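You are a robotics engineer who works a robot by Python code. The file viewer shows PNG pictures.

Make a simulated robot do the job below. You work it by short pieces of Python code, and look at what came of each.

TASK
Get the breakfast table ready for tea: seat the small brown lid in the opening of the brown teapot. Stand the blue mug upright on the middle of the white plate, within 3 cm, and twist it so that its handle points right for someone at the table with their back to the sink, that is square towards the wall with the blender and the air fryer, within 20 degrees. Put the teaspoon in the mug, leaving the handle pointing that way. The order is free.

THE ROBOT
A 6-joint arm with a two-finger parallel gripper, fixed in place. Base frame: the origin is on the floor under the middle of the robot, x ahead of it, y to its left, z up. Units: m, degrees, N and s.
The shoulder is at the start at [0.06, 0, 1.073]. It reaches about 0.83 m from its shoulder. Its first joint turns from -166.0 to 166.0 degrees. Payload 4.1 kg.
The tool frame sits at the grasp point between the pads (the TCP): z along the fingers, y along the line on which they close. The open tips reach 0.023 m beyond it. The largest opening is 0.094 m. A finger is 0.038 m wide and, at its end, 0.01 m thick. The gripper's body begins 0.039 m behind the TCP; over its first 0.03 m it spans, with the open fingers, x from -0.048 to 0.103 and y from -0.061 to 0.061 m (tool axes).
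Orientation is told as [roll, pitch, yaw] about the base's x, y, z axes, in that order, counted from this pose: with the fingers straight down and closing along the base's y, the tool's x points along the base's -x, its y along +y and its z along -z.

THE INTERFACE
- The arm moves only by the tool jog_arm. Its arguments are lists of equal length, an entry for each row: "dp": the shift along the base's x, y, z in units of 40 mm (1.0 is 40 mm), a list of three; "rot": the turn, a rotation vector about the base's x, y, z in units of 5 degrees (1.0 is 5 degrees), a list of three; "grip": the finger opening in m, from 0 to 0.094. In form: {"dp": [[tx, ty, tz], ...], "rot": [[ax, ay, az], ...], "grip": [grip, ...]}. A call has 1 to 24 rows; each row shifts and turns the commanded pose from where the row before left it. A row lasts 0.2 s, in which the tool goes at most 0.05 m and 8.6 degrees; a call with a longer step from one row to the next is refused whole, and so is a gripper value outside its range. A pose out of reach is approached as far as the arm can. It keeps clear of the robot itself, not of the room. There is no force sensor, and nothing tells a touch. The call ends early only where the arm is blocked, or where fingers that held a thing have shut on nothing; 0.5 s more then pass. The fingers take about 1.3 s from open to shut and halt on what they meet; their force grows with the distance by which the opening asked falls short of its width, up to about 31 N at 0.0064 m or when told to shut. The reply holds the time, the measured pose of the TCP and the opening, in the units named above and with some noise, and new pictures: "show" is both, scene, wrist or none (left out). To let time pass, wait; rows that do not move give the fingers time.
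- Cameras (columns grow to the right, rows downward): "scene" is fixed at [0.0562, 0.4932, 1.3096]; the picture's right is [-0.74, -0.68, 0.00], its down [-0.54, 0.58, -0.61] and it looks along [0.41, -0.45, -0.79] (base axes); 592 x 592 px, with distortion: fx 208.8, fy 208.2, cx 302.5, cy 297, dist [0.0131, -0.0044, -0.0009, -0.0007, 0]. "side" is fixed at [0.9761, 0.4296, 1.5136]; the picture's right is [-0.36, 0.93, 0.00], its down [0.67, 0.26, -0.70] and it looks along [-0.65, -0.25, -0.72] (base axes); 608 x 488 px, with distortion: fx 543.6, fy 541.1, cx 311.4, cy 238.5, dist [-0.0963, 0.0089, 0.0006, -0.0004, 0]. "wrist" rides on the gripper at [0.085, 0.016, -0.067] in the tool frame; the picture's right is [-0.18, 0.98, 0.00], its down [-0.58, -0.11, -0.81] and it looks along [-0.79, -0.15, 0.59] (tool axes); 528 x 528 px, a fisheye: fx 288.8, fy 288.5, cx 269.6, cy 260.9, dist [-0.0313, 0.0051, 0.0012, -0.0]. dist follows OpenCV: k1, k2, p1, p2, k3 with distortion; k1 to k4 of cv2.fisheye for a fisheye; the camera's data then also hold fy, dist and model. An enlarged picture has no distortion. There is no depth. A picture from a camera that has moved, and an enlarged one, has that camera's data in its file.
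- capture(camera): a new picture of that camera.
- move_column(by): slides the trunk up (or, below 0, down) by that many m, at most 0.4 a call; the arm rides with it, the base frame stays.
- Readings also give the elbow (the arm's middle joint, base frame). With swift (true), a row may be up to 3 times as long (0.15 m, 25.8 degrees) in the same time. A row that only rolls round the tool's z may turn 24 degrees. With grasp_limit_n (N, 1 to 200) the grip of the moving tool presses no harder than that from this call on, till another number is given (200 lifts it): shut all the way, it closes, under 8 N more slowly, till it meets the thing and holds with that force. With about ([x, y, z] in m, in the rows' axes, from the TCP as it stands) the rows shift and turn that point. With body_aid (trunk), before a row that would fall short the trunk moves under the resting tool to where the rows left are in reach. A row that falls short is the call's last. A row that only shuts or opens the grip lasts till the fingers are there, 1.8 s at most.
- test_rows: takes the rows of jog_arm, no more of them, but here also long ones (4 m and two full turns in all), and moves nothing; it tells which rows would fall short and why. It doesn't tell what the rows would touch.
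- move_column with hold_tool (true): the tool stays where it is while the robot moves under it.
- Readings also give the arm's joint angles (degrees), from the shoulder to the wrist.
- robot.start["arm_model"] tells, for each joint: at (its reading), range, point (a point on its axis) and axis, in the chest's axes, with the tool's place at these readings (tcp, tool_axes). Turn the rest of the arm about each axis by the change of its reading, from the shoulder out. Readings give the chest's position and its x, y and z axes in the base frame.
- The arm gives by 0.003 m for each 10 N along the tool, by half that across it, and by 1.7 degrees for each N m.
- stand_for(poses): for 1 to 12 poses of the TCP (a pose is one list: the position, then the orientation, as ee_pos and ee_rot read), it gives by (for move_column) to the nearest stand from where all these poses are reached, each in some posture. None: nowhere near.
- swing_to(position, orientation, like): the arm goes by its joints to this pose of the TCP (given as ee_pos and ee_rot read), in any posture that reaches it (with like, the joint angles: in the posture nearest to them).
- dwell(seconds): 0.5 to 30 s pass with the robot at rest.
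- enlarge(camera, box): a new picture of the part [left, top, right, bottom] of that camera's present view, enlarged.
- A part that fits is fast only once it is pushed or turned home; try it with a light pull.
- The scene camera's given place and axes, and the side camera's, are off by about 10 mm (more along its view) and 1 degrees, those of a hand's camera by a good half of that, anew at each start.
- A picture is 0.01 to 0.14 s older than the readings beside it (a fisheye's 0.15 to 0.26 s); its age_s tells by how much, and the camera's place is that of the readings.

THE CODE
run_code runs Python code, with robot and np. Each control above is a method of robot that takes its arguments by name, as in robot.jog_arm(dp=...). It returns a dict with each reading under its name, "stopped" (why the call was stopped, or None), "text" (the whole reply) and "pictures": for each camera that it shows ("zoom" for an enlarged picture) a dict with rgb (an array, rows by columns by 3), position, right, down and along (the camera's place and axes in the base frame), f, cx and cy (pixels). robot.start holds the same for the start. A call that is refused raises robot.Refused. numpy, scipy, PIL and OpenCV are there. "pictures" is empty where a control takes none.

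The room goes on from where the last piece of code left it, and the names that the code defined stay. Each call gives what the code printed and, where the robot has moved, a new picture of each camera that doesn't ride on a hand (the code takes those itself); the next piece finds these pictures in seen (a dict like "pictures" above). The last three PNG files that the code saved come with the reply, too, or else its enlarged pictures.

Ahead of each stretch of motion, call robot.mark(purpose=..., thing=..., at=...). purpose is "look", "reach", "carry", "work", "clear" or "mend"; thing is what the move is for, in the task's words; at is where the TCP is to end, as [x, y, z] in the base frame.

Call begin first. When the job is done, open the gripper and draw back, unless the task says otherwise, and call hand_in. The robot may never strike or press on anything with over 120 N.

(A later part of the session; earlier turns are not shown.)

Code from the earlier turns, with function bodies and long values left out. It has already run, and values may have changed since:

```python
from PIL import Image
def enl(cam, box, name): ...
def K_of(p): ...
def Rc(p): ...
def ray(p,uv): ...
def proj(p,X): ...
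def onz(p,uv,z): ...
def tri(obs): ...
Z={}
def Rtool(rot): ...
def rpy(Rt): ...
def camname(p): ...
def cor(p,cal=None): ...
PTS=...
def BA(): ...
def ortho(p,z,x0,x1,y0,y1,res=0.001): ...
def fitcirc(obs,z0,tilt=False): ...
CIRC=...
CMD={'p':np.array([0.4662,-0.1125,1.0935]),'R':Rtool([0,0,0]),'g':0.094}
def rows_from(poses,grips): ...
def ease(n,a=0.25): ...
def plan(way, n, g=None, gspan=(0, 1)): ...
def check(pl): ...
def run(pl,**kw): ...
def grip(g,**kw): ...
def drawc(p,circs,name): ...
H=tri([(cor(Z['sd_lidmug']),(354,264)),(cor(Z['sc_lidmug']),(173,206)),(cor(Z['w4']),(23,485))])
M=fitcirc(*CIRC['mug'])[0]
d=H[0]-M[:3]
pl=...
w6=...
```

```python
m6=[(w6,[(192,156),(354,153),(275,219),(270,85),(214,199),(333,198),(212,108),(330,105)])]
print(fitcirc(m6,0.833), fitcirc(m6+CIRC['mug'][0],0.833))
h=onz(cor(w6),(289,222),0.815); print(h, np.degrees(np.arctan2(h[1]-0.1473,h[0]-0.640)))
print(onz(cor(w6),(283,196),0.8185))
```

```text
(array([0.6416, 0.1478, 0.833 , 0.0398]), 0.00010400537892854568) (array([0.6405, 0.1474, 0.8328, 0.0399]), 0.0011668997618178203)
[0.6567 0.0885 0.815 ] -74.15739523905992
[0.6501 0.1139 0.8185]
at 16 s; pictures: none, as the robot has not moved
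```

```python
robot.mark(purpose='reach',thing='blue mug',at=[0.641,0.148,0.812])
r=run(plan([([0.6412,0.148,0.86],[0,0,-76]),([0.6412,0.148,0.812],[0,0,-76])],5))
r=grip(0.0,grasp_limit_n=28)
rg=r; w7=r['w']
if 0.072<r['finger_gap']<0.085:
    robot.mark(purpose='carry',thing='blue mug',at=[0.202,0.488,0.82])
    pl=plan([([0.632,0.148,0.86],[0,0,-76]),([0.53,0.16,0.955],[0,0,-76]),([0.38,0.25,0.97],[0,0,-76]),([0.25,0.41,0.925],[0,0,-76]),([0.203,0.487,0.872],[0,0,-76])],24)
    st=np.array([0,2,5]+[8.5]*19+[7,4]); yaw=-76+np.cumsum(st)
    pl['poses']=[(p,Rtool([0,0,y])) for (p,_),y in zip(pl['poses'],yaw)]; pl['e']=np.array([0,0,yaw[-1]])
    if 'every row' in check(pl):
        r=run(pl); w8=r['w']; Image.fromarray(np.hstack([w7['rgb'],w8['rgb']])).save('a.png')
        Z['sc_8']=enl('scene',[185,330,335,480],'b.png')
        Z['sd_8']=enl('side',[410,150,590,310],'c.png')
```

```text
stopped None t 17.8 cmd [0.6412 0.148  0.812 ] ee [0.6416, 0.1499, 0.8127] [0.0, 0.4, -75.9] cam-tcp [0.642  0.1474 0.8135] gap 0.0937 J [-14.3, 68.5, 0.0, 56.6, 0.4, 54.9, 90.1] chest [-0.0003, 0.0003, 1.0727]
stopped None t 19.0 cmd [0.6412 0.148  0.812 ] ee [0.6415, 0.15, 0.8127] [0.1, 0.3, -76.0] cam-tcp [0.6418 0.1475 0.8134] gap 0.078 J [-14.3, 68.4, 0.0, 56.7, 0.3, 54.8, 90.1] chest [-0.0004, 0.0003, 1.0727]
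max step 0.04186712353004235 8.500000000000009
every row is in reach
stopped None t 24.2 cmd [0.203 0.487 0.872] ee [0.2027, 0.4873, 0.8721] [0.2, 0.0, 103.4] cam-tcp [0.2021 0.4887 0.8716] gap 0.078 J [-73.6, 45.4, 0.0, 90.6, 0.3, 44.0, -30.0] chest [-0.0004, 0.0006, 1.0727]
at 24 s; pictures: scene, side, a.png, b.png, c.png
```

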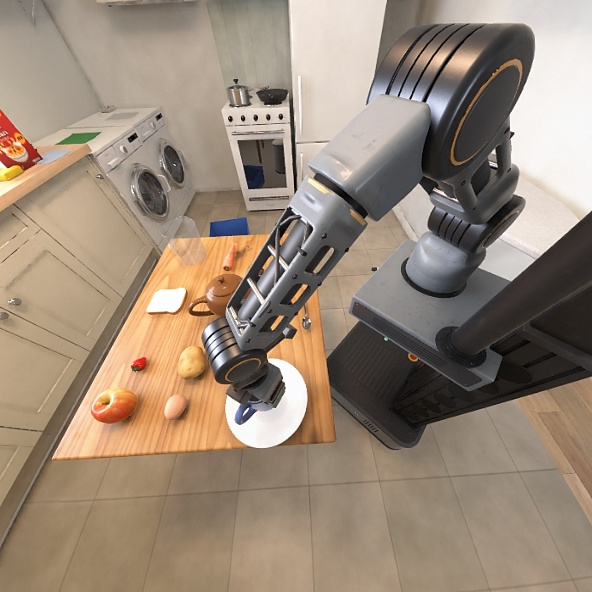

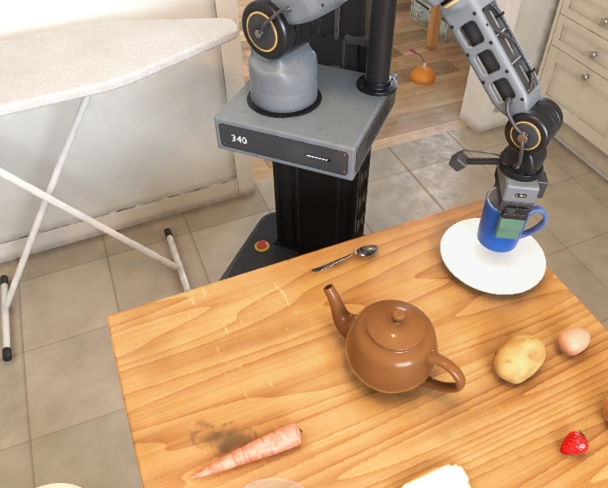

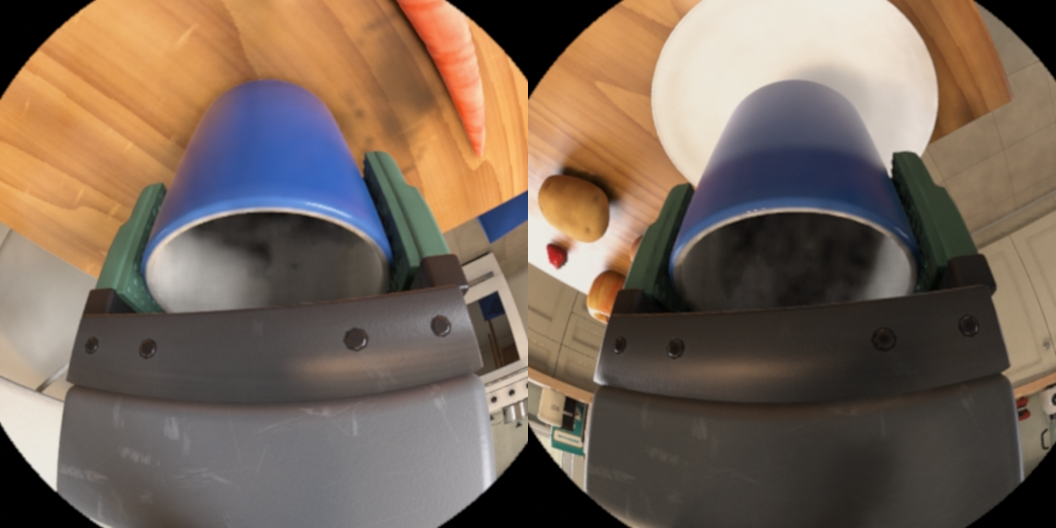

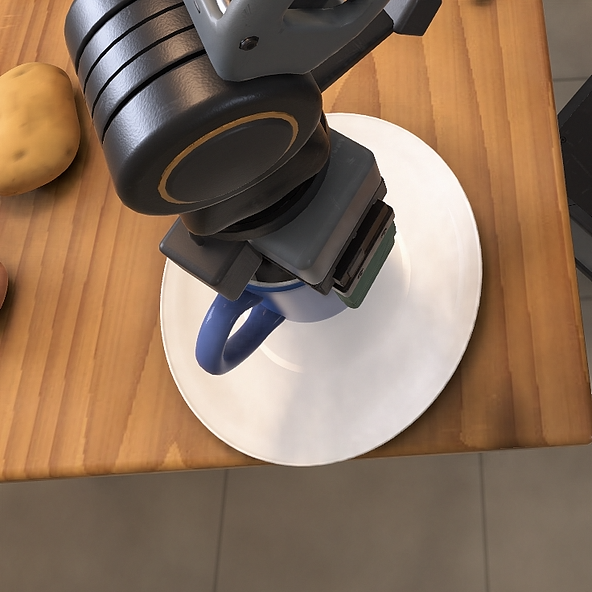

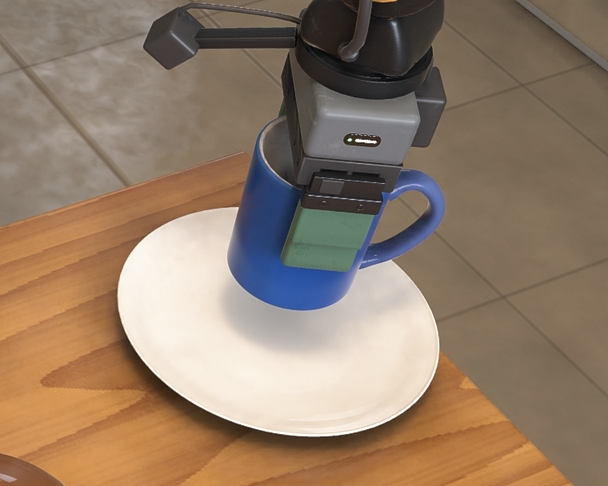

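```python
PTS['corner2'].append((w8,(484,102)))
PTS['corner'].append((w6,(219,281)))
PTS['spot']=[(Z['sd_lidmug'],(354,264)),(Z['sc_lidmug'],(173,206)),(Z['w4'],(23,485)),(w6,(283,196))]
zt=BA()
pw=[(w8,[(123,105),(410,105),(140,40),(385,25),(135,160),(402,140)])]
print(fitcirc(CIRC['plate'][0]+pw,0.755)); PL=fitcirc(CIRC['plate'][0],0.755)[0]; print(PL,fitcirc(pw,PL[2]),fitcirc(CIRC['plate'][0][1:],PL[2]))
for z in (0.738,0.742,0.746): print(fitcirc(CIRC['plate_in'][0],z))
Z['w8r']=enl('wrist',[455,350,528,470],'a.png')
Z['w8p']=enl('wrist',[150,0,390,160],'b.png')
Z['sd_8p']=enl('side',[440,212,548,298],'c.png')
Image.open('a.png').rotate(180).save('a.png')
```

```text
scene [-0.0079  0.0057 -0.0172] [-0.1781 -0.6202  1.3318]
side [-0.0016  0.0006  0.0028] [ 0.1418 -0.263  -0.1637]
wrist [0.0003 0.0037 0.0058] [ 0.3528  0.2531 -0.2844]
table 0.7346292201232669 0.0030060167213087014 cost 13.717730705192729
knob [ 0.5597 -0.0277  0.7732] [0.001  0.001  0.0014] [0.0003 0.0006 0.0007]
corner [ 0.5854 -0.1182  0.7344] [0.0012 0.0015 0.0019] [0.001  0.0009 0.001  0.0008 0.0018]
spout [0.4677 0.2523 0.8533] [0.0014 0.0012 0.0017] [0.0001 0.0001]
sp_end [0.3566 0.1804 0.7407] [0.0013 0.0013 0.0019] [0.0003 0.0003]
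sp_neck [0.2917 0.2452 0.7515] [0.0015 0.0014 0.002 ] [0.0002 0.0002]
sp_tip [0.2581 0.2796 0.7488] [0.0016 0.0014 0.0022] [0.0002 0.0002]
corner2 [0.0228 0.4482 0.7349] [0.0027 0.0017 0.0031] [0.0006 0.0007 0.0013]
egg [0.3551 0.6512 0.7586] [0.0033 0.0029 0.0047] [0.0006 0.0006]
fA [ 0.4844 -0.1599  1.0707] [0.0008 0.0009 0.0009] [0.0001 0.0002 0.0002]
fB [ 0.4475 -0.1599  1.0706] [0.0008 0.0009 0.0009] [0.     0.0002 0.0002]
carrot [0.6616 0.2853 0.7528] [0.0022 0.002  0.0024] [0.0002 0.0011 0.0011]
fC [ 0.4838 -0.065   1.071 ] [0.001  0.0009 0.0009] [0.0001 0.0001]
fD [ 0.4477 -0.0647  1.0709] [0.0009 0.0009 0.001 ] [0.0001 0.0001]
knob2 [0.542  0.068  0.7735] [0.0009 0.0009 0.0013] [0.0003 0.0003 0.0005]
gA [ 0.5773 -0.0569  0.8248] [0.0008 0.0008 0.0009] [0.0002 0.0006 0.0006]
gB [ 0.54   -0.0565  0.825 ] [0.001  0.001  0.0011] [0.0004 0.0004]
gD [ 0.5401 -0.0035  0.8247] [0.001  0.0008 0.0011] [0.0002 0.0002]
gC [ 0.577  -0.0039  0.8251] [0.0011 0.0011 0.0013] 
spot [0.6496 0.114  0.8185] [0.0008 0.0011 0.0013] [0.0004 0.0003 0.0002 0.0006]
(array([0.204 , 0.4912, 0.7598, 0.1002]), 0.0011320153442923445)
[0.2036 0.491  0.759  0.1001] (array([0.2041, 0.4945, 0.7591, 0.1017]), 0.0013946430127068873) (array([0.2036, 0.4908, 0.759 , 0.1001]), 0.00037850935397199903)
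(array([0.2046, 0.4917, 0.738 , 0.0542]), 0.0002574054602752769)
(array([0.2036, 0.4918, 0.742 , 0.0539]), 0.0002556356814038068)
(array([0.2025, 0.4919, 0.746 , 0.0535]), 0.00025386590253234084)
at 24 s; pictures: b.png, c.png, a.png
```

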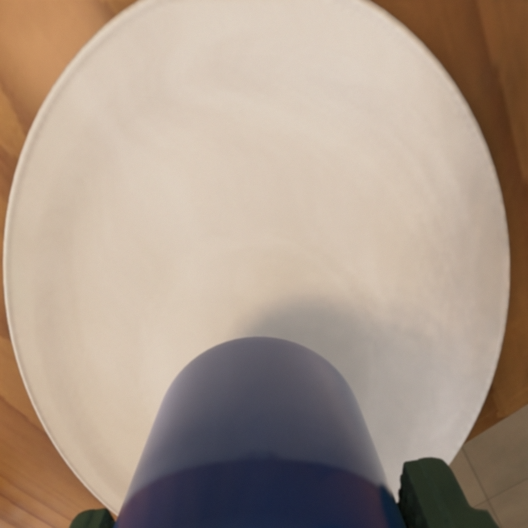

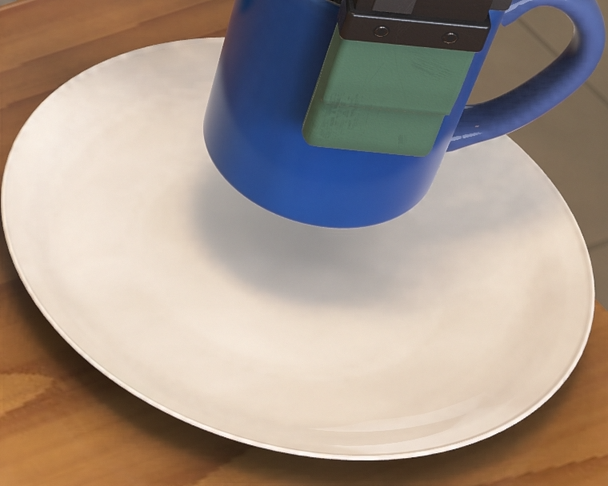

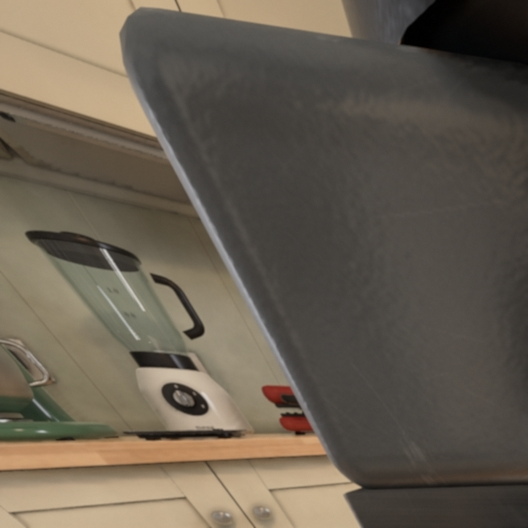

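```python
robot.mark(purpose='carry',thing='blue mug',at=[0.204,0.491,0.82])
pl=plan([([0.2042,0.4905,0.842],[0,0,126]),([0.2042,0.4905,0.828],[0,0,134]),([0.2042,0.4905,0.8185],[0,0,134])],9)
print(pl['S'][:,[2,5]])
check(pl)
r=run(pl); w9=r['w']; Image.fromarray(w9['rgb']).save('a.png')
Z['sc_9']=enl('scene',[185,330,335,480],'b.png')
Z['sd_9']=enl('side',[430,190,560,298],'c.png')
```

```text
[[  0.8709 104.5738]
 [  0.8673 107.7864]
 [  0.8614 112.5159]
 [  0.8549 117.2876]
 [  0.848  122.0381]
 [  0.8409 126.8361]
 [  0.8343 132.5821]
 [  0.8256 134.    ]
 [  0.8185 134.    ]]
max step 0.008669546693507613 5.745916542776243
every row is in reach
stopped None t 26.3 cmd [0.2042 0.4905 0.8185] ee [0.2045, 0.4922, 0.819] [0.1, 0.2, 134.2] cam-tcp [0.203  0.4909 0.8183] gap 0.078 J [-73.7, 52.7, 0.0, 87.8, -0.3, 39.6, -60.2] chest [-0.0004, 0.0004, 1.0728]
at 26 s; pictures: scene, side, a.png, b.png, c.png
```

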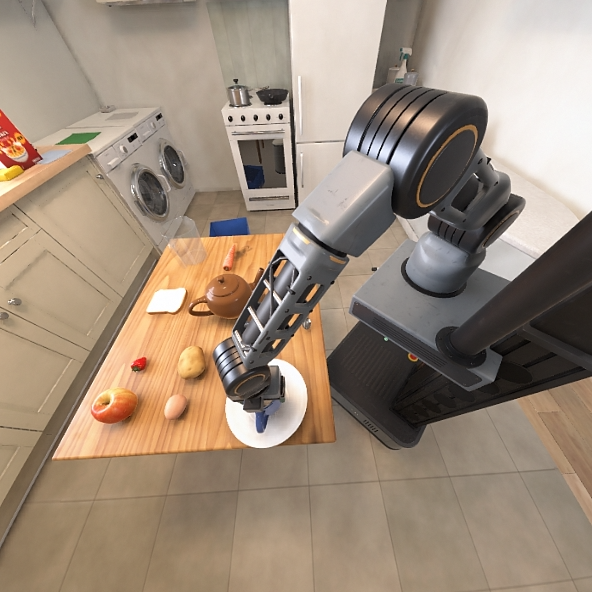

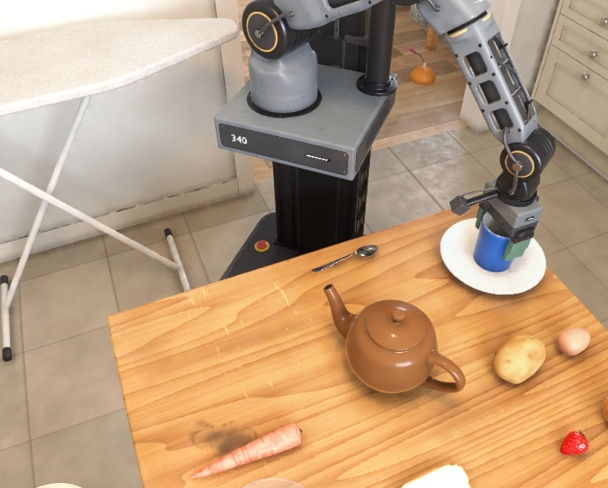

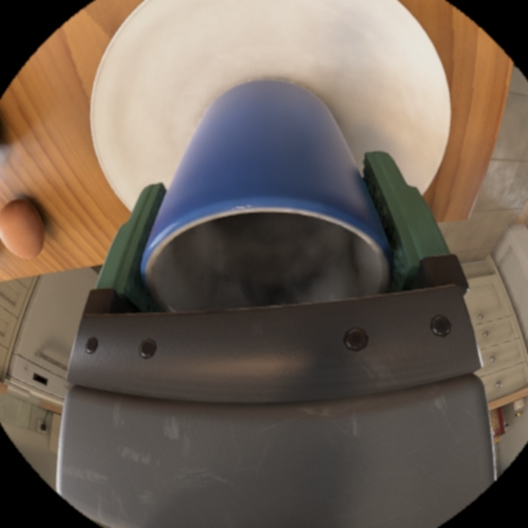

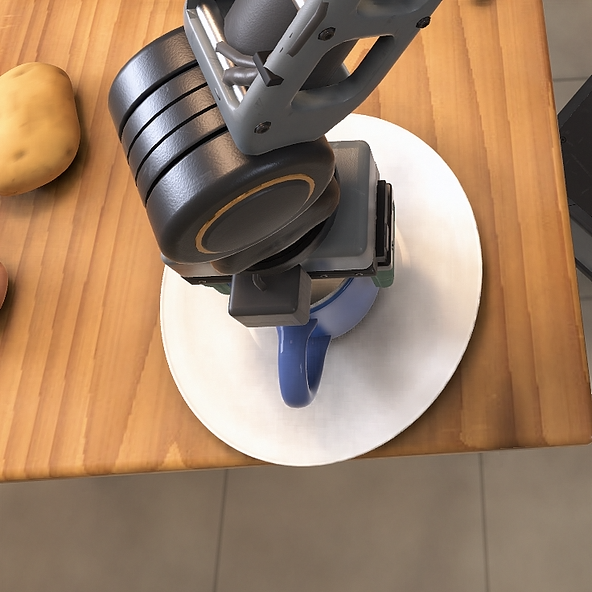

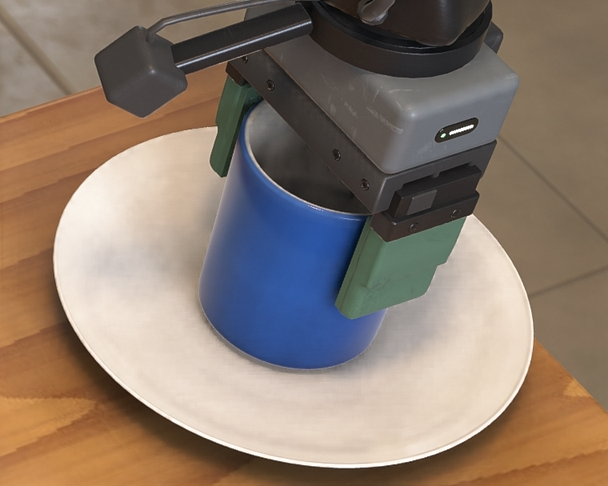

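```python
bh=np.array([np.cos(np.radians(134.8)),np.sin(np.radians(134.8)),0])
G=np.array([0.3566,0.1804,0.7346+0.031])+bh*0.030
print(G)
robot.mark(purpose='clear',thing='blue mug',at=[0.2042,0.4905,0.875])
r=grip(0.094)
robot.mark(purpose='reach',thing='teaspoon',at=[float(v) for v in G])
pl=plan([([0.2044,0.4903,0.868],[0,0,134]),([0.222,0.455,0.897],[0,-6,134.3]),([0.285,0.31,0.875],[0,-22,134.8]),([G[0],G[1],0.80],[0,-30,134.8])],15,g=0.036,gspan=(0.4,0.9))
print(np.c_[pl['S'],pl['grips']])
if 'every row' in check(pl):
    r=run(pl); w10=r['w']; Image.fromarray(w10['rgb']).save('a.png')
    Z['sc_10']=enl('scene',[215,270,395,450],'b.png')
    Z['sd_10']=enl('side',[260,190,400,302],'c.png')
```

```text
[0.3355 0.2017 0.7656]
stopped None t 27.1 cmd [0.2042 0.4905 0.8185] ee [0.2051, 0.4917, 0.8188] [0.1, 0.2, 134.2] cam-tcp [0.2049 0.4918 0.8188] gap 0.0938 J [-73.6, 52.7, 0.0, 87.8, -0.3, 39.6, -60.3] chest [-0.0004, 0.0004, 1.0727]
[[  0.2042   0.4905   0.8249   0.       0.     134.       0.094 ]
 [  0.2042   0.4905   0.8429   0.       0.     134.       0.094 ]
 [  0.2044   0.4903   0.8665   0.       0.     134.       0.094 ]
 [  0.2124   0.4745   0.8896   0.      -2.8229 134.1495   0.094 ]
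 [  0.2262   0.4459   0.8968   0.      -7.2629 134.3501   0.094 ]
 [  0.2392   0.4167   0.8948   0.     -10.9888 134.4986   0.094 ]
 [  0.2527   0.385    0.8906   0.     -14.6254 134.6346   0.0863]
 [  0.2665   0.3524   0.8847   0.     -18.0281 134.7397   0.0785]
 [  0.2802   0.3207   0.8777   0.     -21.052  134.7955   0.0708]
 [  0.2937   0.2909   0.8681   0.     -23.6364 134.8      0.0631]
 [  0.3071   0.2618   0.8513   0.     -25.9738 134.8      0.0553]
 [  0.3194   0.2353   0.8308   0.     -27.899  134.8      0.0476]
 [  0.3283   0.2165   0.814    0.     -29.1256 134.8      0.0399]
 [  0.3337   0.2054   0.8035   0.     -29.7907 134.8      0.036 ]
 [  0.3355   0.2017   0.8      0.     -30.     134.8      0.036 ]]
max step 0.03616890625019976 4.444499861842128
every row is in reach
stopped None t 30.4 cmd [0.3355 0.2017 0.8   ] ee [0.3356, 0.2026, 0.8006] [0.2, -30.0, 134.6] cam-tcp [0.3359 0.2026 0.8007] gap 0.0363 J [-22.5, 44.5, 0.0, 120.7, 48.5, 38.0, -157.0] chest [-0.0002, 0.0003, 1.0727]
at 30 s; pictures: scene, side, a.png, b.png, c.png
```

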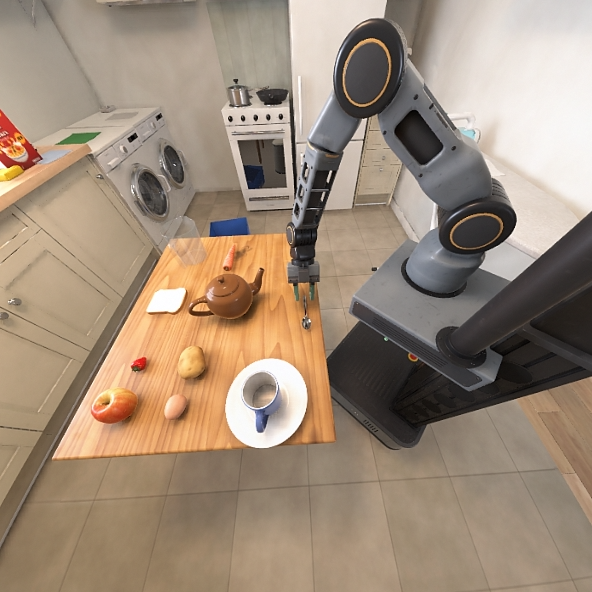

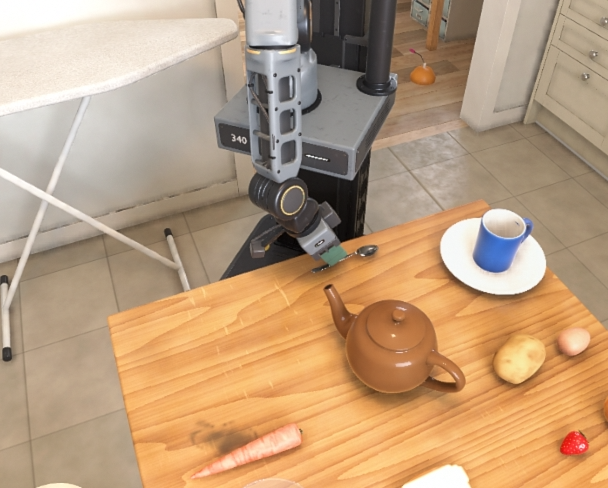

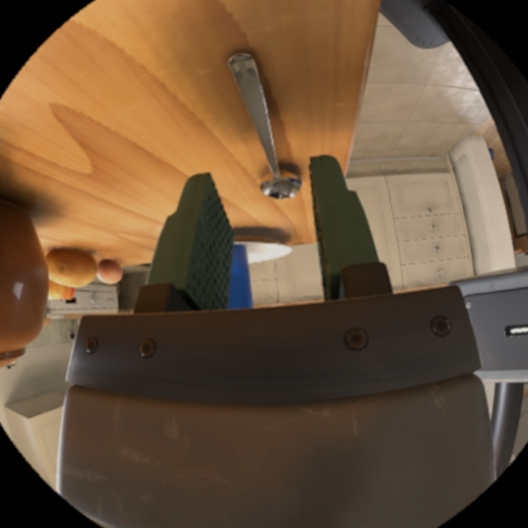

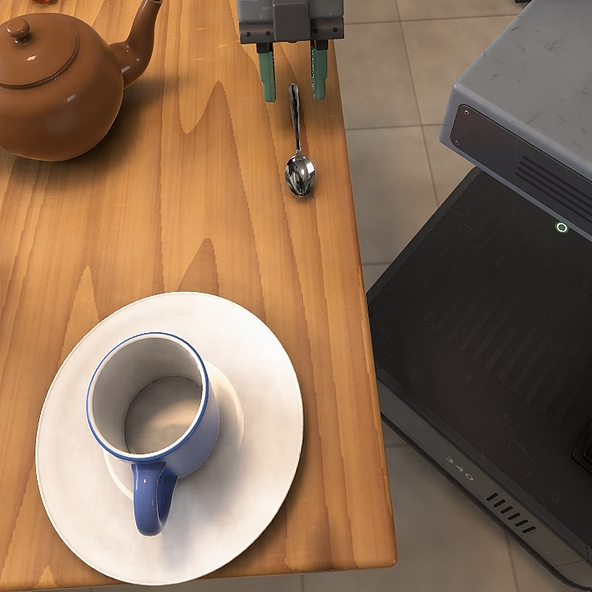

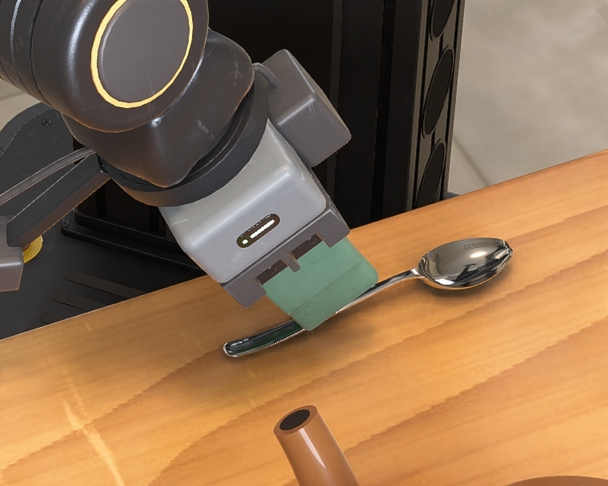

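```python
Z['w10']=enl('wrist',[170,35,360,225],'a.png')
Z['sc_10b']=enl('scene',[258,250,356,348],'b.png')
print(tri([(cor(w10),(240,54)),(cor(Z['sd_10']),(224,349)),(cor(Z['sc_spoon']),(279,214))]))
print(tri([(cor(w10),(277,176)),(cor(Z['sd_10']),(414,273)),(cor(Z['sc_spoon']),(289,338))]))
print('grain',tri([(cor(w10),(50,104)),(cor(Z['sc_spoon']),(143,208))]))
print('grain',tri([(cor(w10),(92,174)),(cor(Z['sc_spoon']),(84,304))]))
ims=[ortho(p,zt,0.24,0.44,0.14,0.36,0.0004) for p in (Z['sc_spoon'],Z['sd_spoon'],w10)]
Image.fromarray(np.hstack(ims)).save('c.png')
check(plan([([G[0],G[1],0.763],[0,-30,134.8])],5))
```

```text
(array([0.3566, 0.1794, 0.7398]), [0.0017834816179202056, 0.0019457807989934153, 0.0005158857018508916])
(array([0.292 , 0.2446, 0.7496]), [0.0015958415866202886, 0.0016365141121761036, 0.0005723785433028202])
grain (array([0.423 , 0.2268, 0.7365]), [0.00032603210889137234, 0.0003260321088913137])
grain (array([0.3985, 0.2965, 0.7368]), [0.0003322647065384761, 0.00033226470653840675])
max step 0.00986666666666658 0.0
every row is in reach
at 30 s; pictures: scene, side, a.png, b.png, c.png
```

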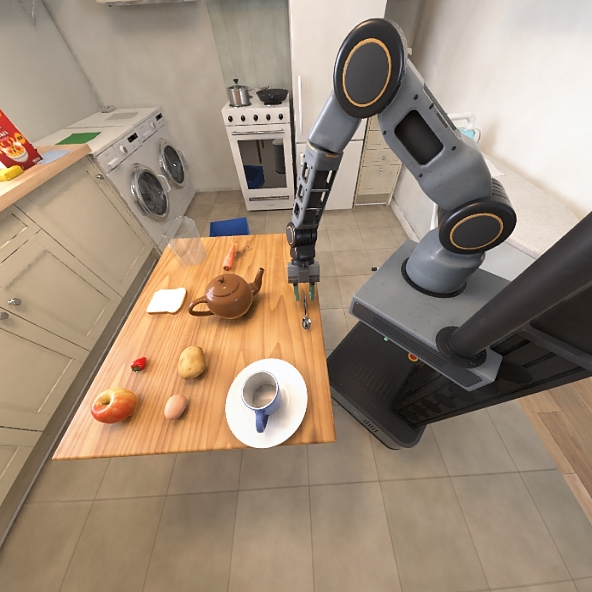

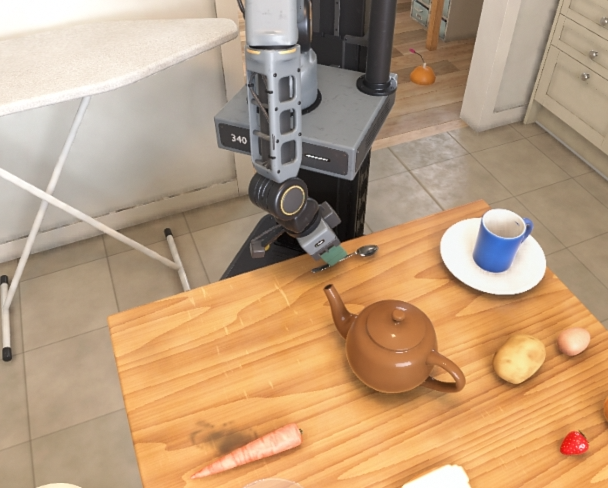

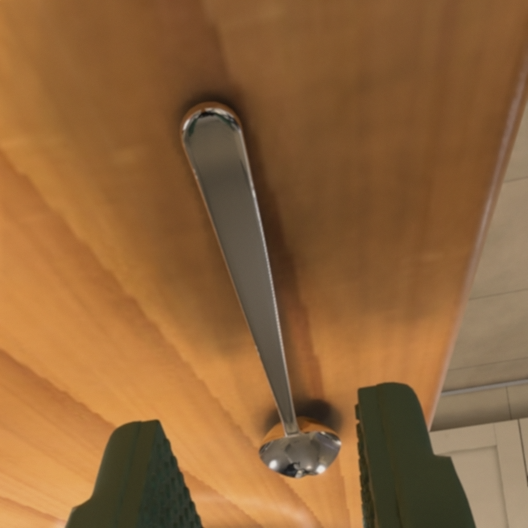

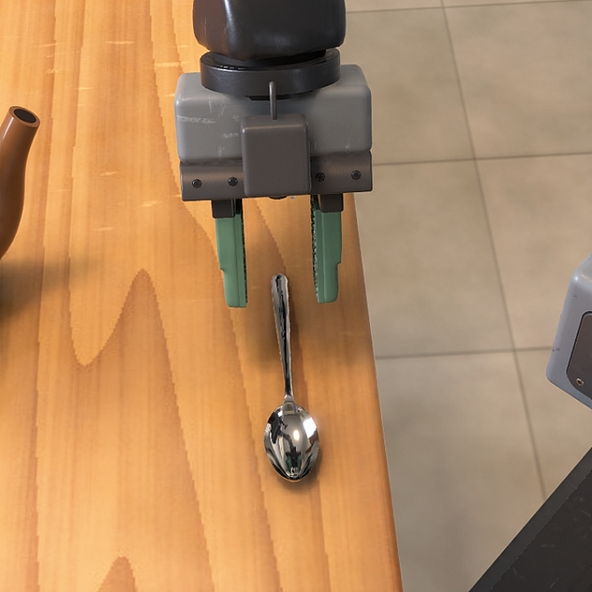

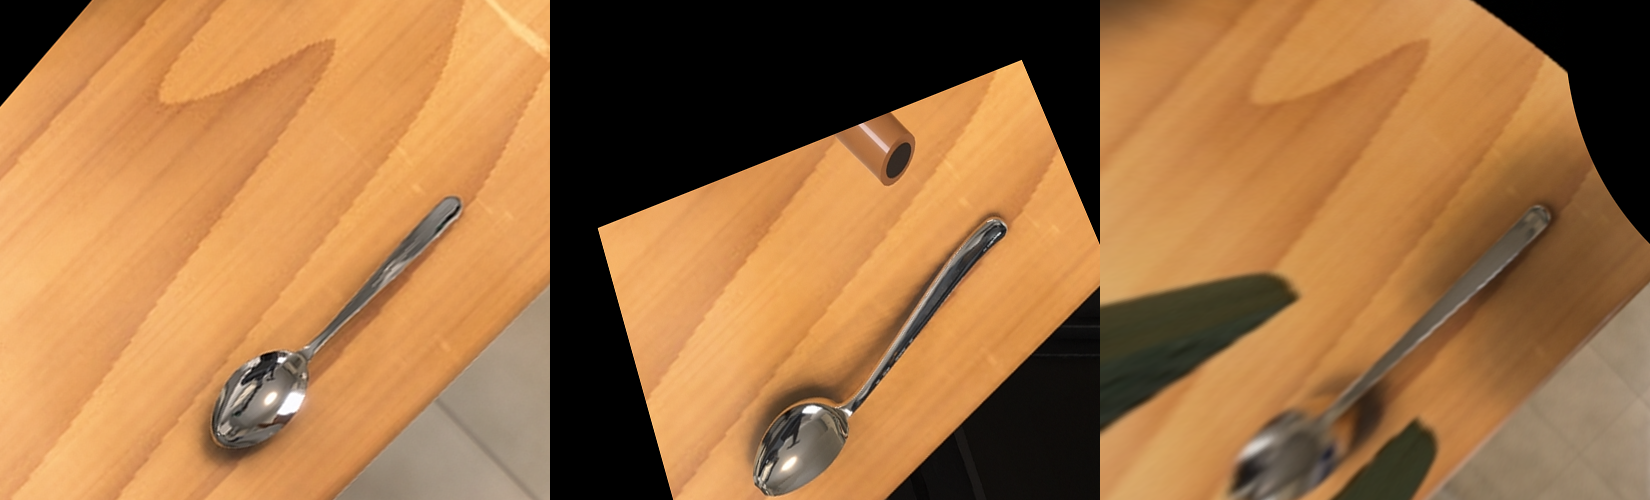

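```python
E0=np.array([0.3566,0.1804,0]); nh=np.array([-bh[1],bh[0],0])
def onplane(p,uv,P0,n):
    q=cor(p); d=np.atleast_2d(ray(q,uv)); t=((P0-q['position'])@n)/(d@n); return q['position']+d*t[:,None]
X=onplane(Z['sd_spoon'],[(105,339),(130,334),(150,328),(180,317),(220,299),(260,279),(300,259),(340,240),(368,231),(503,197)],E0,nh)
print(np.c_[(X-E0)@bh,X[:,2]])
# lateral place from wrist and scene
for uv,z in (((211,120),0.739),((226,190),0.74),((262,330),0.746),((290,425),0.751)):
    x=onz(cor(Z['w10']),uv,z); print('w',(x-E0)@bh,(x-E0)@nh)
for uv,z in (((279.5,280),0.739),((283,325),0.741),((289,395),0.751)):
    x=onz(cor(Z['sc_10b']),uv,z); print('s',(x-E0)@bh,(x-E0)@nh)
print('tcp',(r['tc']-E0)@bh,(r['tc']-E0)@nh)
# finger corners as seen
Rt=Rtool(r['ee_rot'])
for sx in (1,-1):
  for sy in (1,-1):
    C=r['tc']+Rt@[sx*0.0182,sy*0.01815,0.023]; print(sx,sy,C,proj(cor(Z['w10']),C),proj(cor(Z['sc_10b']),C),proj(cor(Z['sd_10']),C+Rt@[0,sy*0.009,0]))
print('scratch',tri([(cor(Z['w10']),(133,156)),(cor(Z['sc_spoon']),(243,216)),(cor(Z['sd_spoon']),(140,373))]))
```

```text
[[0.0015 0.7407]
 [0.01   0.7393]
 [0.0168 0.739 ]
 [0.027  0.7396]
 [0.0407 0.742 ]
 [0.0544 0.7454]
 [0.0681 0.7488]
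 [0.0819 0.7517]
 [0.0917 0.7517]
 [0.1402 0.7471]]
w -0.0004464812259539042 0.000614101981702714
w 0.010662724090638499 -1.4168330415652433e-05
w 0.041191568147288256 -7.491153749951499e-05
w 0.08059217534717089 0.00045621473601523154
s 0.00260007398004637 0.0003178805071848504
s 0.0362288302730131 0.0004225540365678676
s 0.08921656454318531 0.0006673069655397637
tcp 0.030390601050548183 -0.00093812291583954
1 1 [0.3259 0.1868 0.7718] [352.0283 395.4241] [311.8242 275.9336] [254.8508 244.8689]
1 -1 [0.3517 0.2123 0.7717] [163.5814 425.033 ] [245.8977 279.5638] [306.4648 331.4271]
-1 1 [0.3038 0.2092 0.79  ] [362.5926 530.4661] [316.1199 302.245 ] [321.9652 195.3488]
-1 -1 [0.3296 0.2347 0.7899] [214.0953 548.5542] [246.8307 306.0745] [376.2014 280.5428]
scratch (array([0.3665, 0.1945, 0.7409]), [0.004784518761003344, 0.00449641817682199, 0.0027895017532838934])
at 30 s; pictures: none, as the robot has not moved
```

```python
G=E0+bh*0.038+nh*0.0008+[0,0,0.7655]
robot.mark(purpose='reach',thing='teaspoon',at=[float(v) for v in G])
r=run(plan([(G,[0,-30,134.8])],6))
Z['w11']=enl('wrist',[170,85,360,275],'a.png')
Z['sc_11']=enl('scene',[258,250,356,348],'b.png')
Z['sd_11']=enl('side',[285,215,390,299],'c.png')
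```

```text
stopped None t 31.8 cmd [0.3293 0.2068 0.7655] ee [0.3292, 0.2078, 0.7688] [0.0, -29.8, 134.5] cam-tcp [0.3285 0.2057 0.77  ] gap 0.0361 J [-23.5, 49.9, 0.0, 119.1, 53.6, 35.2, -162.0] chest [-0.0009, 0.0, 1.073]
at 32 s; pictures: scene, side, a.png, b.png, c.png
```

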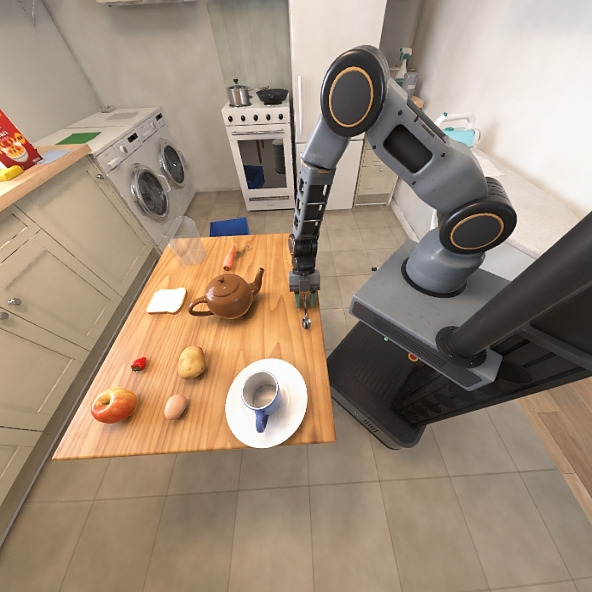

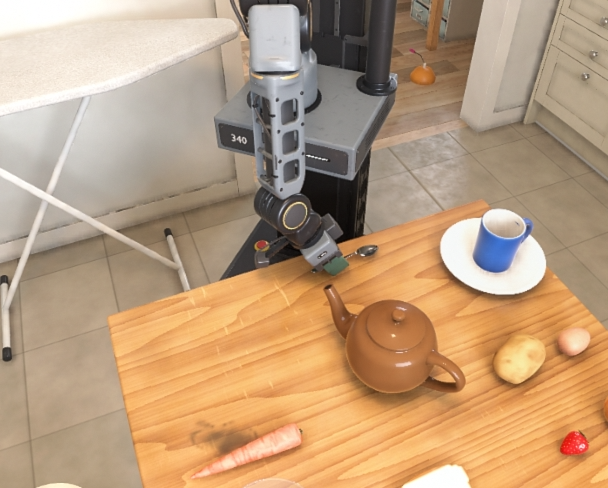

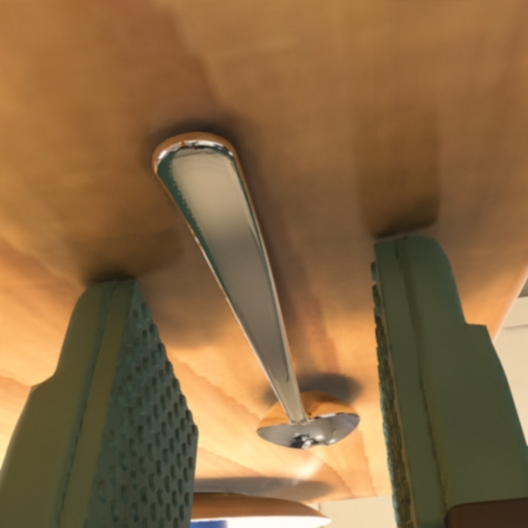

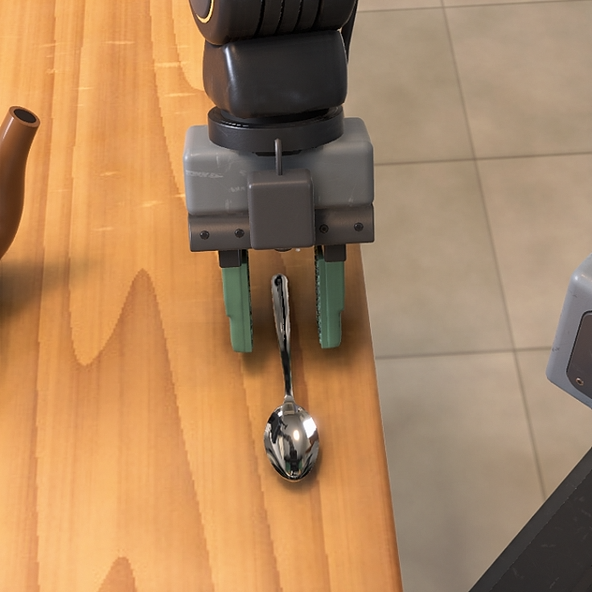

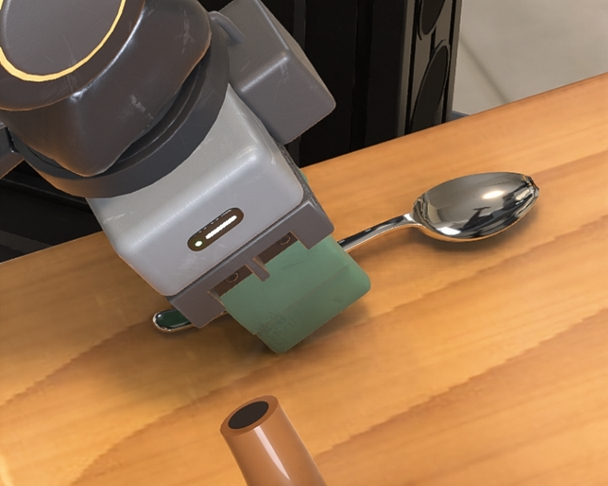

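```python
G=G+[0,0,0.004]
robot.mark(purpose='reach',thing='teaspoon',at=[float(v) for v in G])
pl=dict(poses=[(G,CMD['R']),(G,CMD['R'])],grips=[0.036,0.0],e=CMD['e'])
r=run(pl,grasp_limit_n=28); rs=r
Z['w12']=enl('wrist',[170,85,360,275],'a.png')
Z['sc_12']=enl('scene',[212,350,312,450],'b.png')
Z['sd_12']=enl('side',[440,195,560,295],'c.png')
```

```text
stopped None t 32.9 cmd [0.3293 0.2068 0.7695] ee [0.3289, 0.2076, 0.7708] [0.0, -29.8, 134.5] cam-tcp [0.3281 0.2075 0.7703] gap 0.0072 J [-23.7, 49.6, 0.0, 119.4, 53.7, 35.1, -161.9] chest [-0.0004, 0.0003, 1.0727]
at 33 s; pictures: scene, side, a.png, b.png, c.png
```

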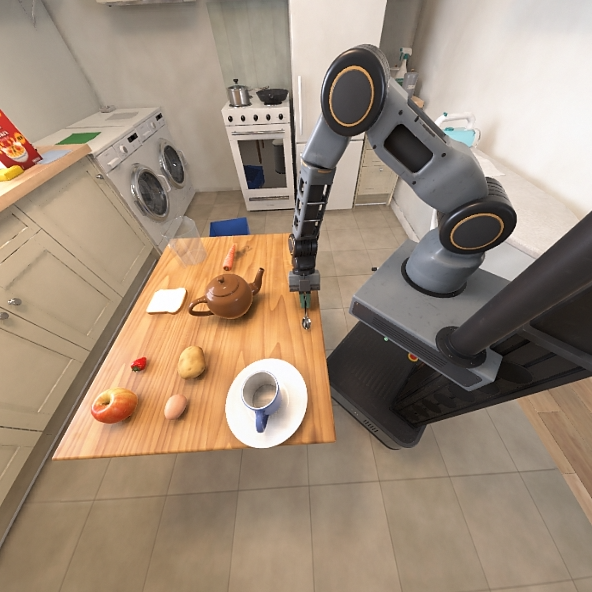

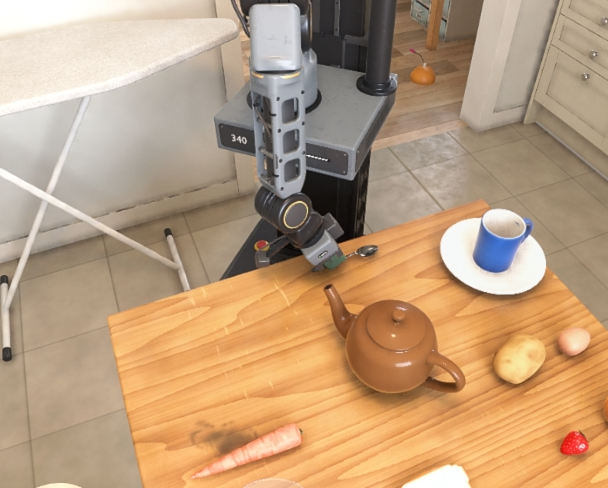

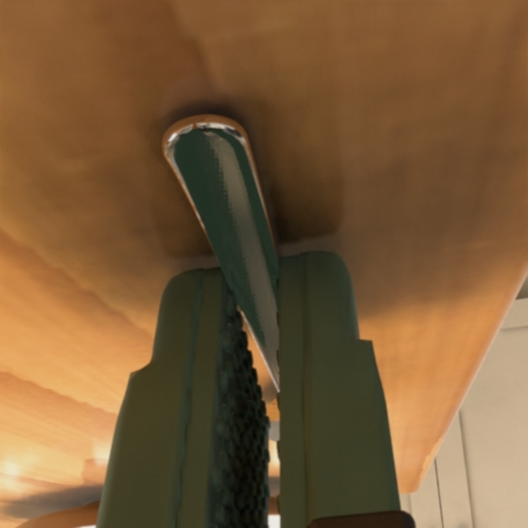

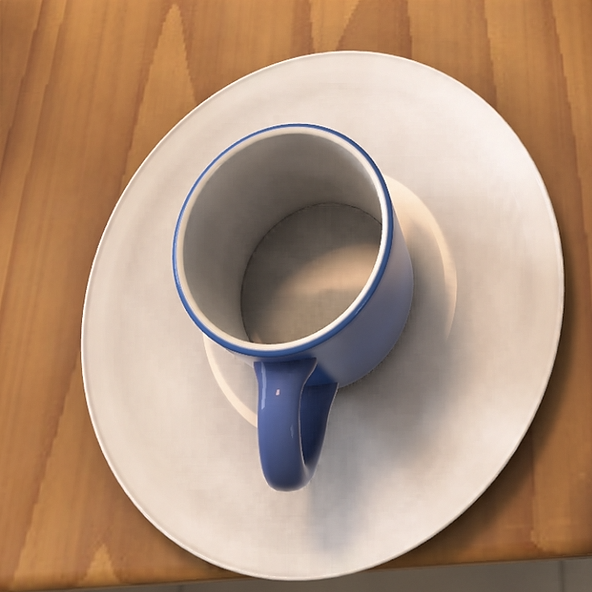

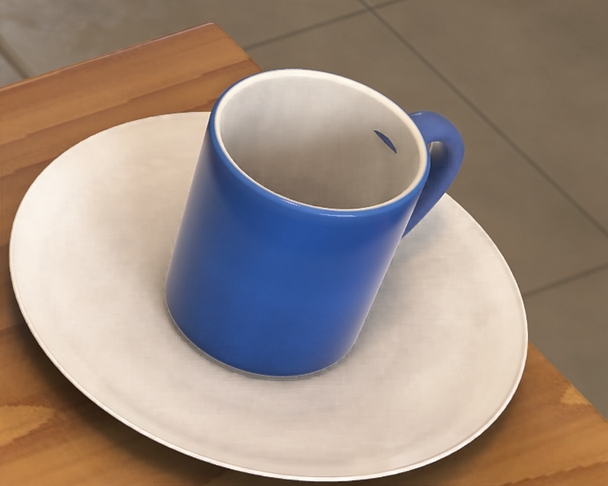

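```python
mo=[(Z['sc_12'],[(172,262),(300,123),(393,222),(265,357),(210,162),(365,150),(200,327),(350,320)]),(Z['sd_12'],[(209,122),(292,68),(430,162),(340,216),(250,187),(380,92)])]
mi=[(Z['sc_12'],[(183,260),(300,133),(383,222),(268,344)]),(Z['sd_12'],[(220,122),(295,75),(420,160),(338,208)])]
MO=fitcirc(mo,0.84); MI=fitcirc(mi,0.84); print(MO,MI)
pl2=[(Z['sc_12'],[(81,350),(350,50),(565,290),(292,581)]),(Z['sd_12'],[(9,255),(528,340),(330,482),(180,112)])]
print(fitcirc(pl2,0.76))
for z in (0.742,0.746,0.75,0.755): print(fitcirc([(Z['sc_12'],[(241,295),(250,335),(252,255),(285,216),(330,202),(375,220)])],z))
for z in (0.80,0.81,0.82):
    h=onz(cor(Z['sc_12']),(284,485),z)-MO[0][:3]; print(np.hypot(h[0],h[1]),np.degrees(np.arctan2(h[1],h[0])))
Rg=Rtool(rs['ee_rot']); tcg=(rs['tc']+np.array(rs['ee_pos']))/2
tipT=Rg.T@(np.array([0.2581,0.2796,0.7505])-tcg); tipT[1]=0; print('tip in tool',tipT)
mc=MO[0][:3]
def show(p,e):
    R=Rtool(e)
    for n,v in (('tip',tipT),('low',[0.0185,0,0.023]),('front',[-0.0185,0,0.023]),('box',[-0.048,0,-0.039])):
        X=p+R@v; print('  ',n,'s %.4f z-rim %.4f'%((X-mc)@bh,X[2]-mc[2]),end=';')
    print()
ER=[0,42,134.8]
PR=np.r_[mc[:2],0.752]+bh*0.014-Rtool(ER)@tipT; print(PR); show(PR,ER)
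PH=PR+[0,0,0.11]-bh*0.012; show(PH,ER)
pl=plan([(G+[0,0,0.035],[0,-27,134.8]),([0.305,0.27,0.90],[0,-2,134.8]),([0.245,0.40,0.975],[0,29,134.8]),(PH,ER)],17)
for x in pl['S']: show(x[:3],x[3:])
check(pl)
```

```text
(array([0.2057, 0.492 , 0.8408, 0.04  ]), 0.00027368447988666345) (array([0.2054, 0.4921, 0.8409, 0.0361]), 0.0002736241407887817)
(array([0.2034, 0.4909, 0.7591, 0.1001]), 0.00023576436536807297)
(array([0.2092, 0.4917, 0.742 , 0.0339]), 0.00013600258215426734)
(array([0.2081, 0.4918, 0.746 , 0.0337]), 0.0001350610293356489)
(array([0.207 , 0.492 , 0.75  , 0.0335]), 0.00013411947651706057)
(array([0.2057, 0.4921, 0.755 , 0.0332]), 0.0001329425354938162)
0.07455313931114267 133.31539280236885
0.07541830764528187 134.77534967666008
0.07633131556156146 136.20128901654164
tip in tool [-0.0774  0.      0.0674]
[0.2046 0.4931 0.8539]
   tip s 0.0140 z-rim -0.0888;   low s -0.0276 z-rim 0.0084;   front s -0.0001 z-rim -0.0163;   box s 0.0633 z-rim 0.0100;
   tip s 0.0020 z-rim 0.0212;   low s -0.0396 z-rim 0.1184;   front s -0.0121 z-rim 0.0937;   box s 0.0513 z-rim 0.1200;
   tip s -0.1888 z-rim -0.0864;   low s -0.2942 z-rim -0.0952;   front s -0.2620 z-rim -0.0769;   box s -0.2670 z-rim -0.0084;
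   tip s -0.1893 z-rim -0.0729;   low s -0.2948 z-rim -0.0796;   front s -0.2623 z-rim -0.0620;   box s -0.2659 z-rim 0.0066;
   tip s -0.1900 z-rim -0.0563;   low s -0.2957 z-rim -0.0586;   front s -0.2625 z-rim -0.0423;   box s -0.2632 z-rim 0.0263;
   tip s -0.1863 z-rim -0.0402;   low s -0.2919 z-rim -0.0344;   front s -0.2575 z-rim -0.0207;   box s -0.2530 z-rim 0.0478;
   tip s -0.1756 z-rim -0.0260;   low s -0.2799 z-rim -0.0087;   front s -0.2442 z-rim 0.0011;   box s -0.2323 z-rim 0.0687;
   tip s -0.1617 z-rim -0.0153;   low s -0.2632 z-rim 0.0142;   front s -0.2266 z-rim 0.0197;   box s -0.2068 z-rim 0.0855;
   tip s -0.1482 z-rim -0.0058;   low s -0.2458 z-rim 0.0349;   front s -0.2088 z-rim 0.0363;   box s -0.1817 z-rim 0.0994;
   tip s -0.1349 z-rim 0.0049;   low s -0.2276 z-rim 0.0557;   front s -0.1907 z-rim 0.0532;   box s -0.1571 z-rim 0.1131;
   tip s -0.1193 z-rim 0.0168;   low s -0.2061 z-rim 0.0771;   front s -0.1697 z-rim 0.0707;   box s -0.1300 z-rim 0.1267;
   tip s -0.1019 z-rim 0.0278;   low s -0.1820 z-rim 0.0969;   front s -0.1464 z-rim 0.0867;   box s -0.1010 z-rim 0.1383;
   tip s -0.0833 z-rim 0.0357;   low s -0.1559 z-rim 0.1126;   front s -0.1215 z-rim 0.0989;   box s -0.0712 z-rim 0.1455;
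   tip s -0.0639 z-rim 0.0383;   low s -0.1286 z-rim 0.1219;   front s -0.0958 z-rim 0.1048;   box s -0.0411 z-rim 0.1463;
   tip s -0.0435 z-rim 0.0351;   low s -0.1003 z-rim 0.1243;   front s -0.0692 z-rim 0.1043;   box s -0.0109 z-rim 0.1406;
   tip s -0.0245 z-rim 0.0306;   low s -0.0746 z-rim 0.1237;   front s -0.0450 z-rim 0.1015;   box s 0.0158 z-rim 0.1334;
   tip s -0.0100 z-rim 0.0260;   low s -0.0554 z-rim 0.1215;   front s -0.0269 z-rim 0.0978;   box s 0.0354 z-rim 0.1267;
   tip s -0.0010 z-rim 0.0225;   low s -0.0435 z-rim 0.1193;   front s -0.0158 z-rim 0.0948;   box s 0.0473 z-rim 0.1218;
   tip s 0.0020 z-rim 0.0212;   low s -0.0396 z-rim 0.1184;   front s -0.0121 z-rim 0.0937;   box s 0.0513 z-rim 0.1200;
max step 0.032553675740618876 6.7689964832301595
every row is in reach
at 33 s; pictures: scene, side
```

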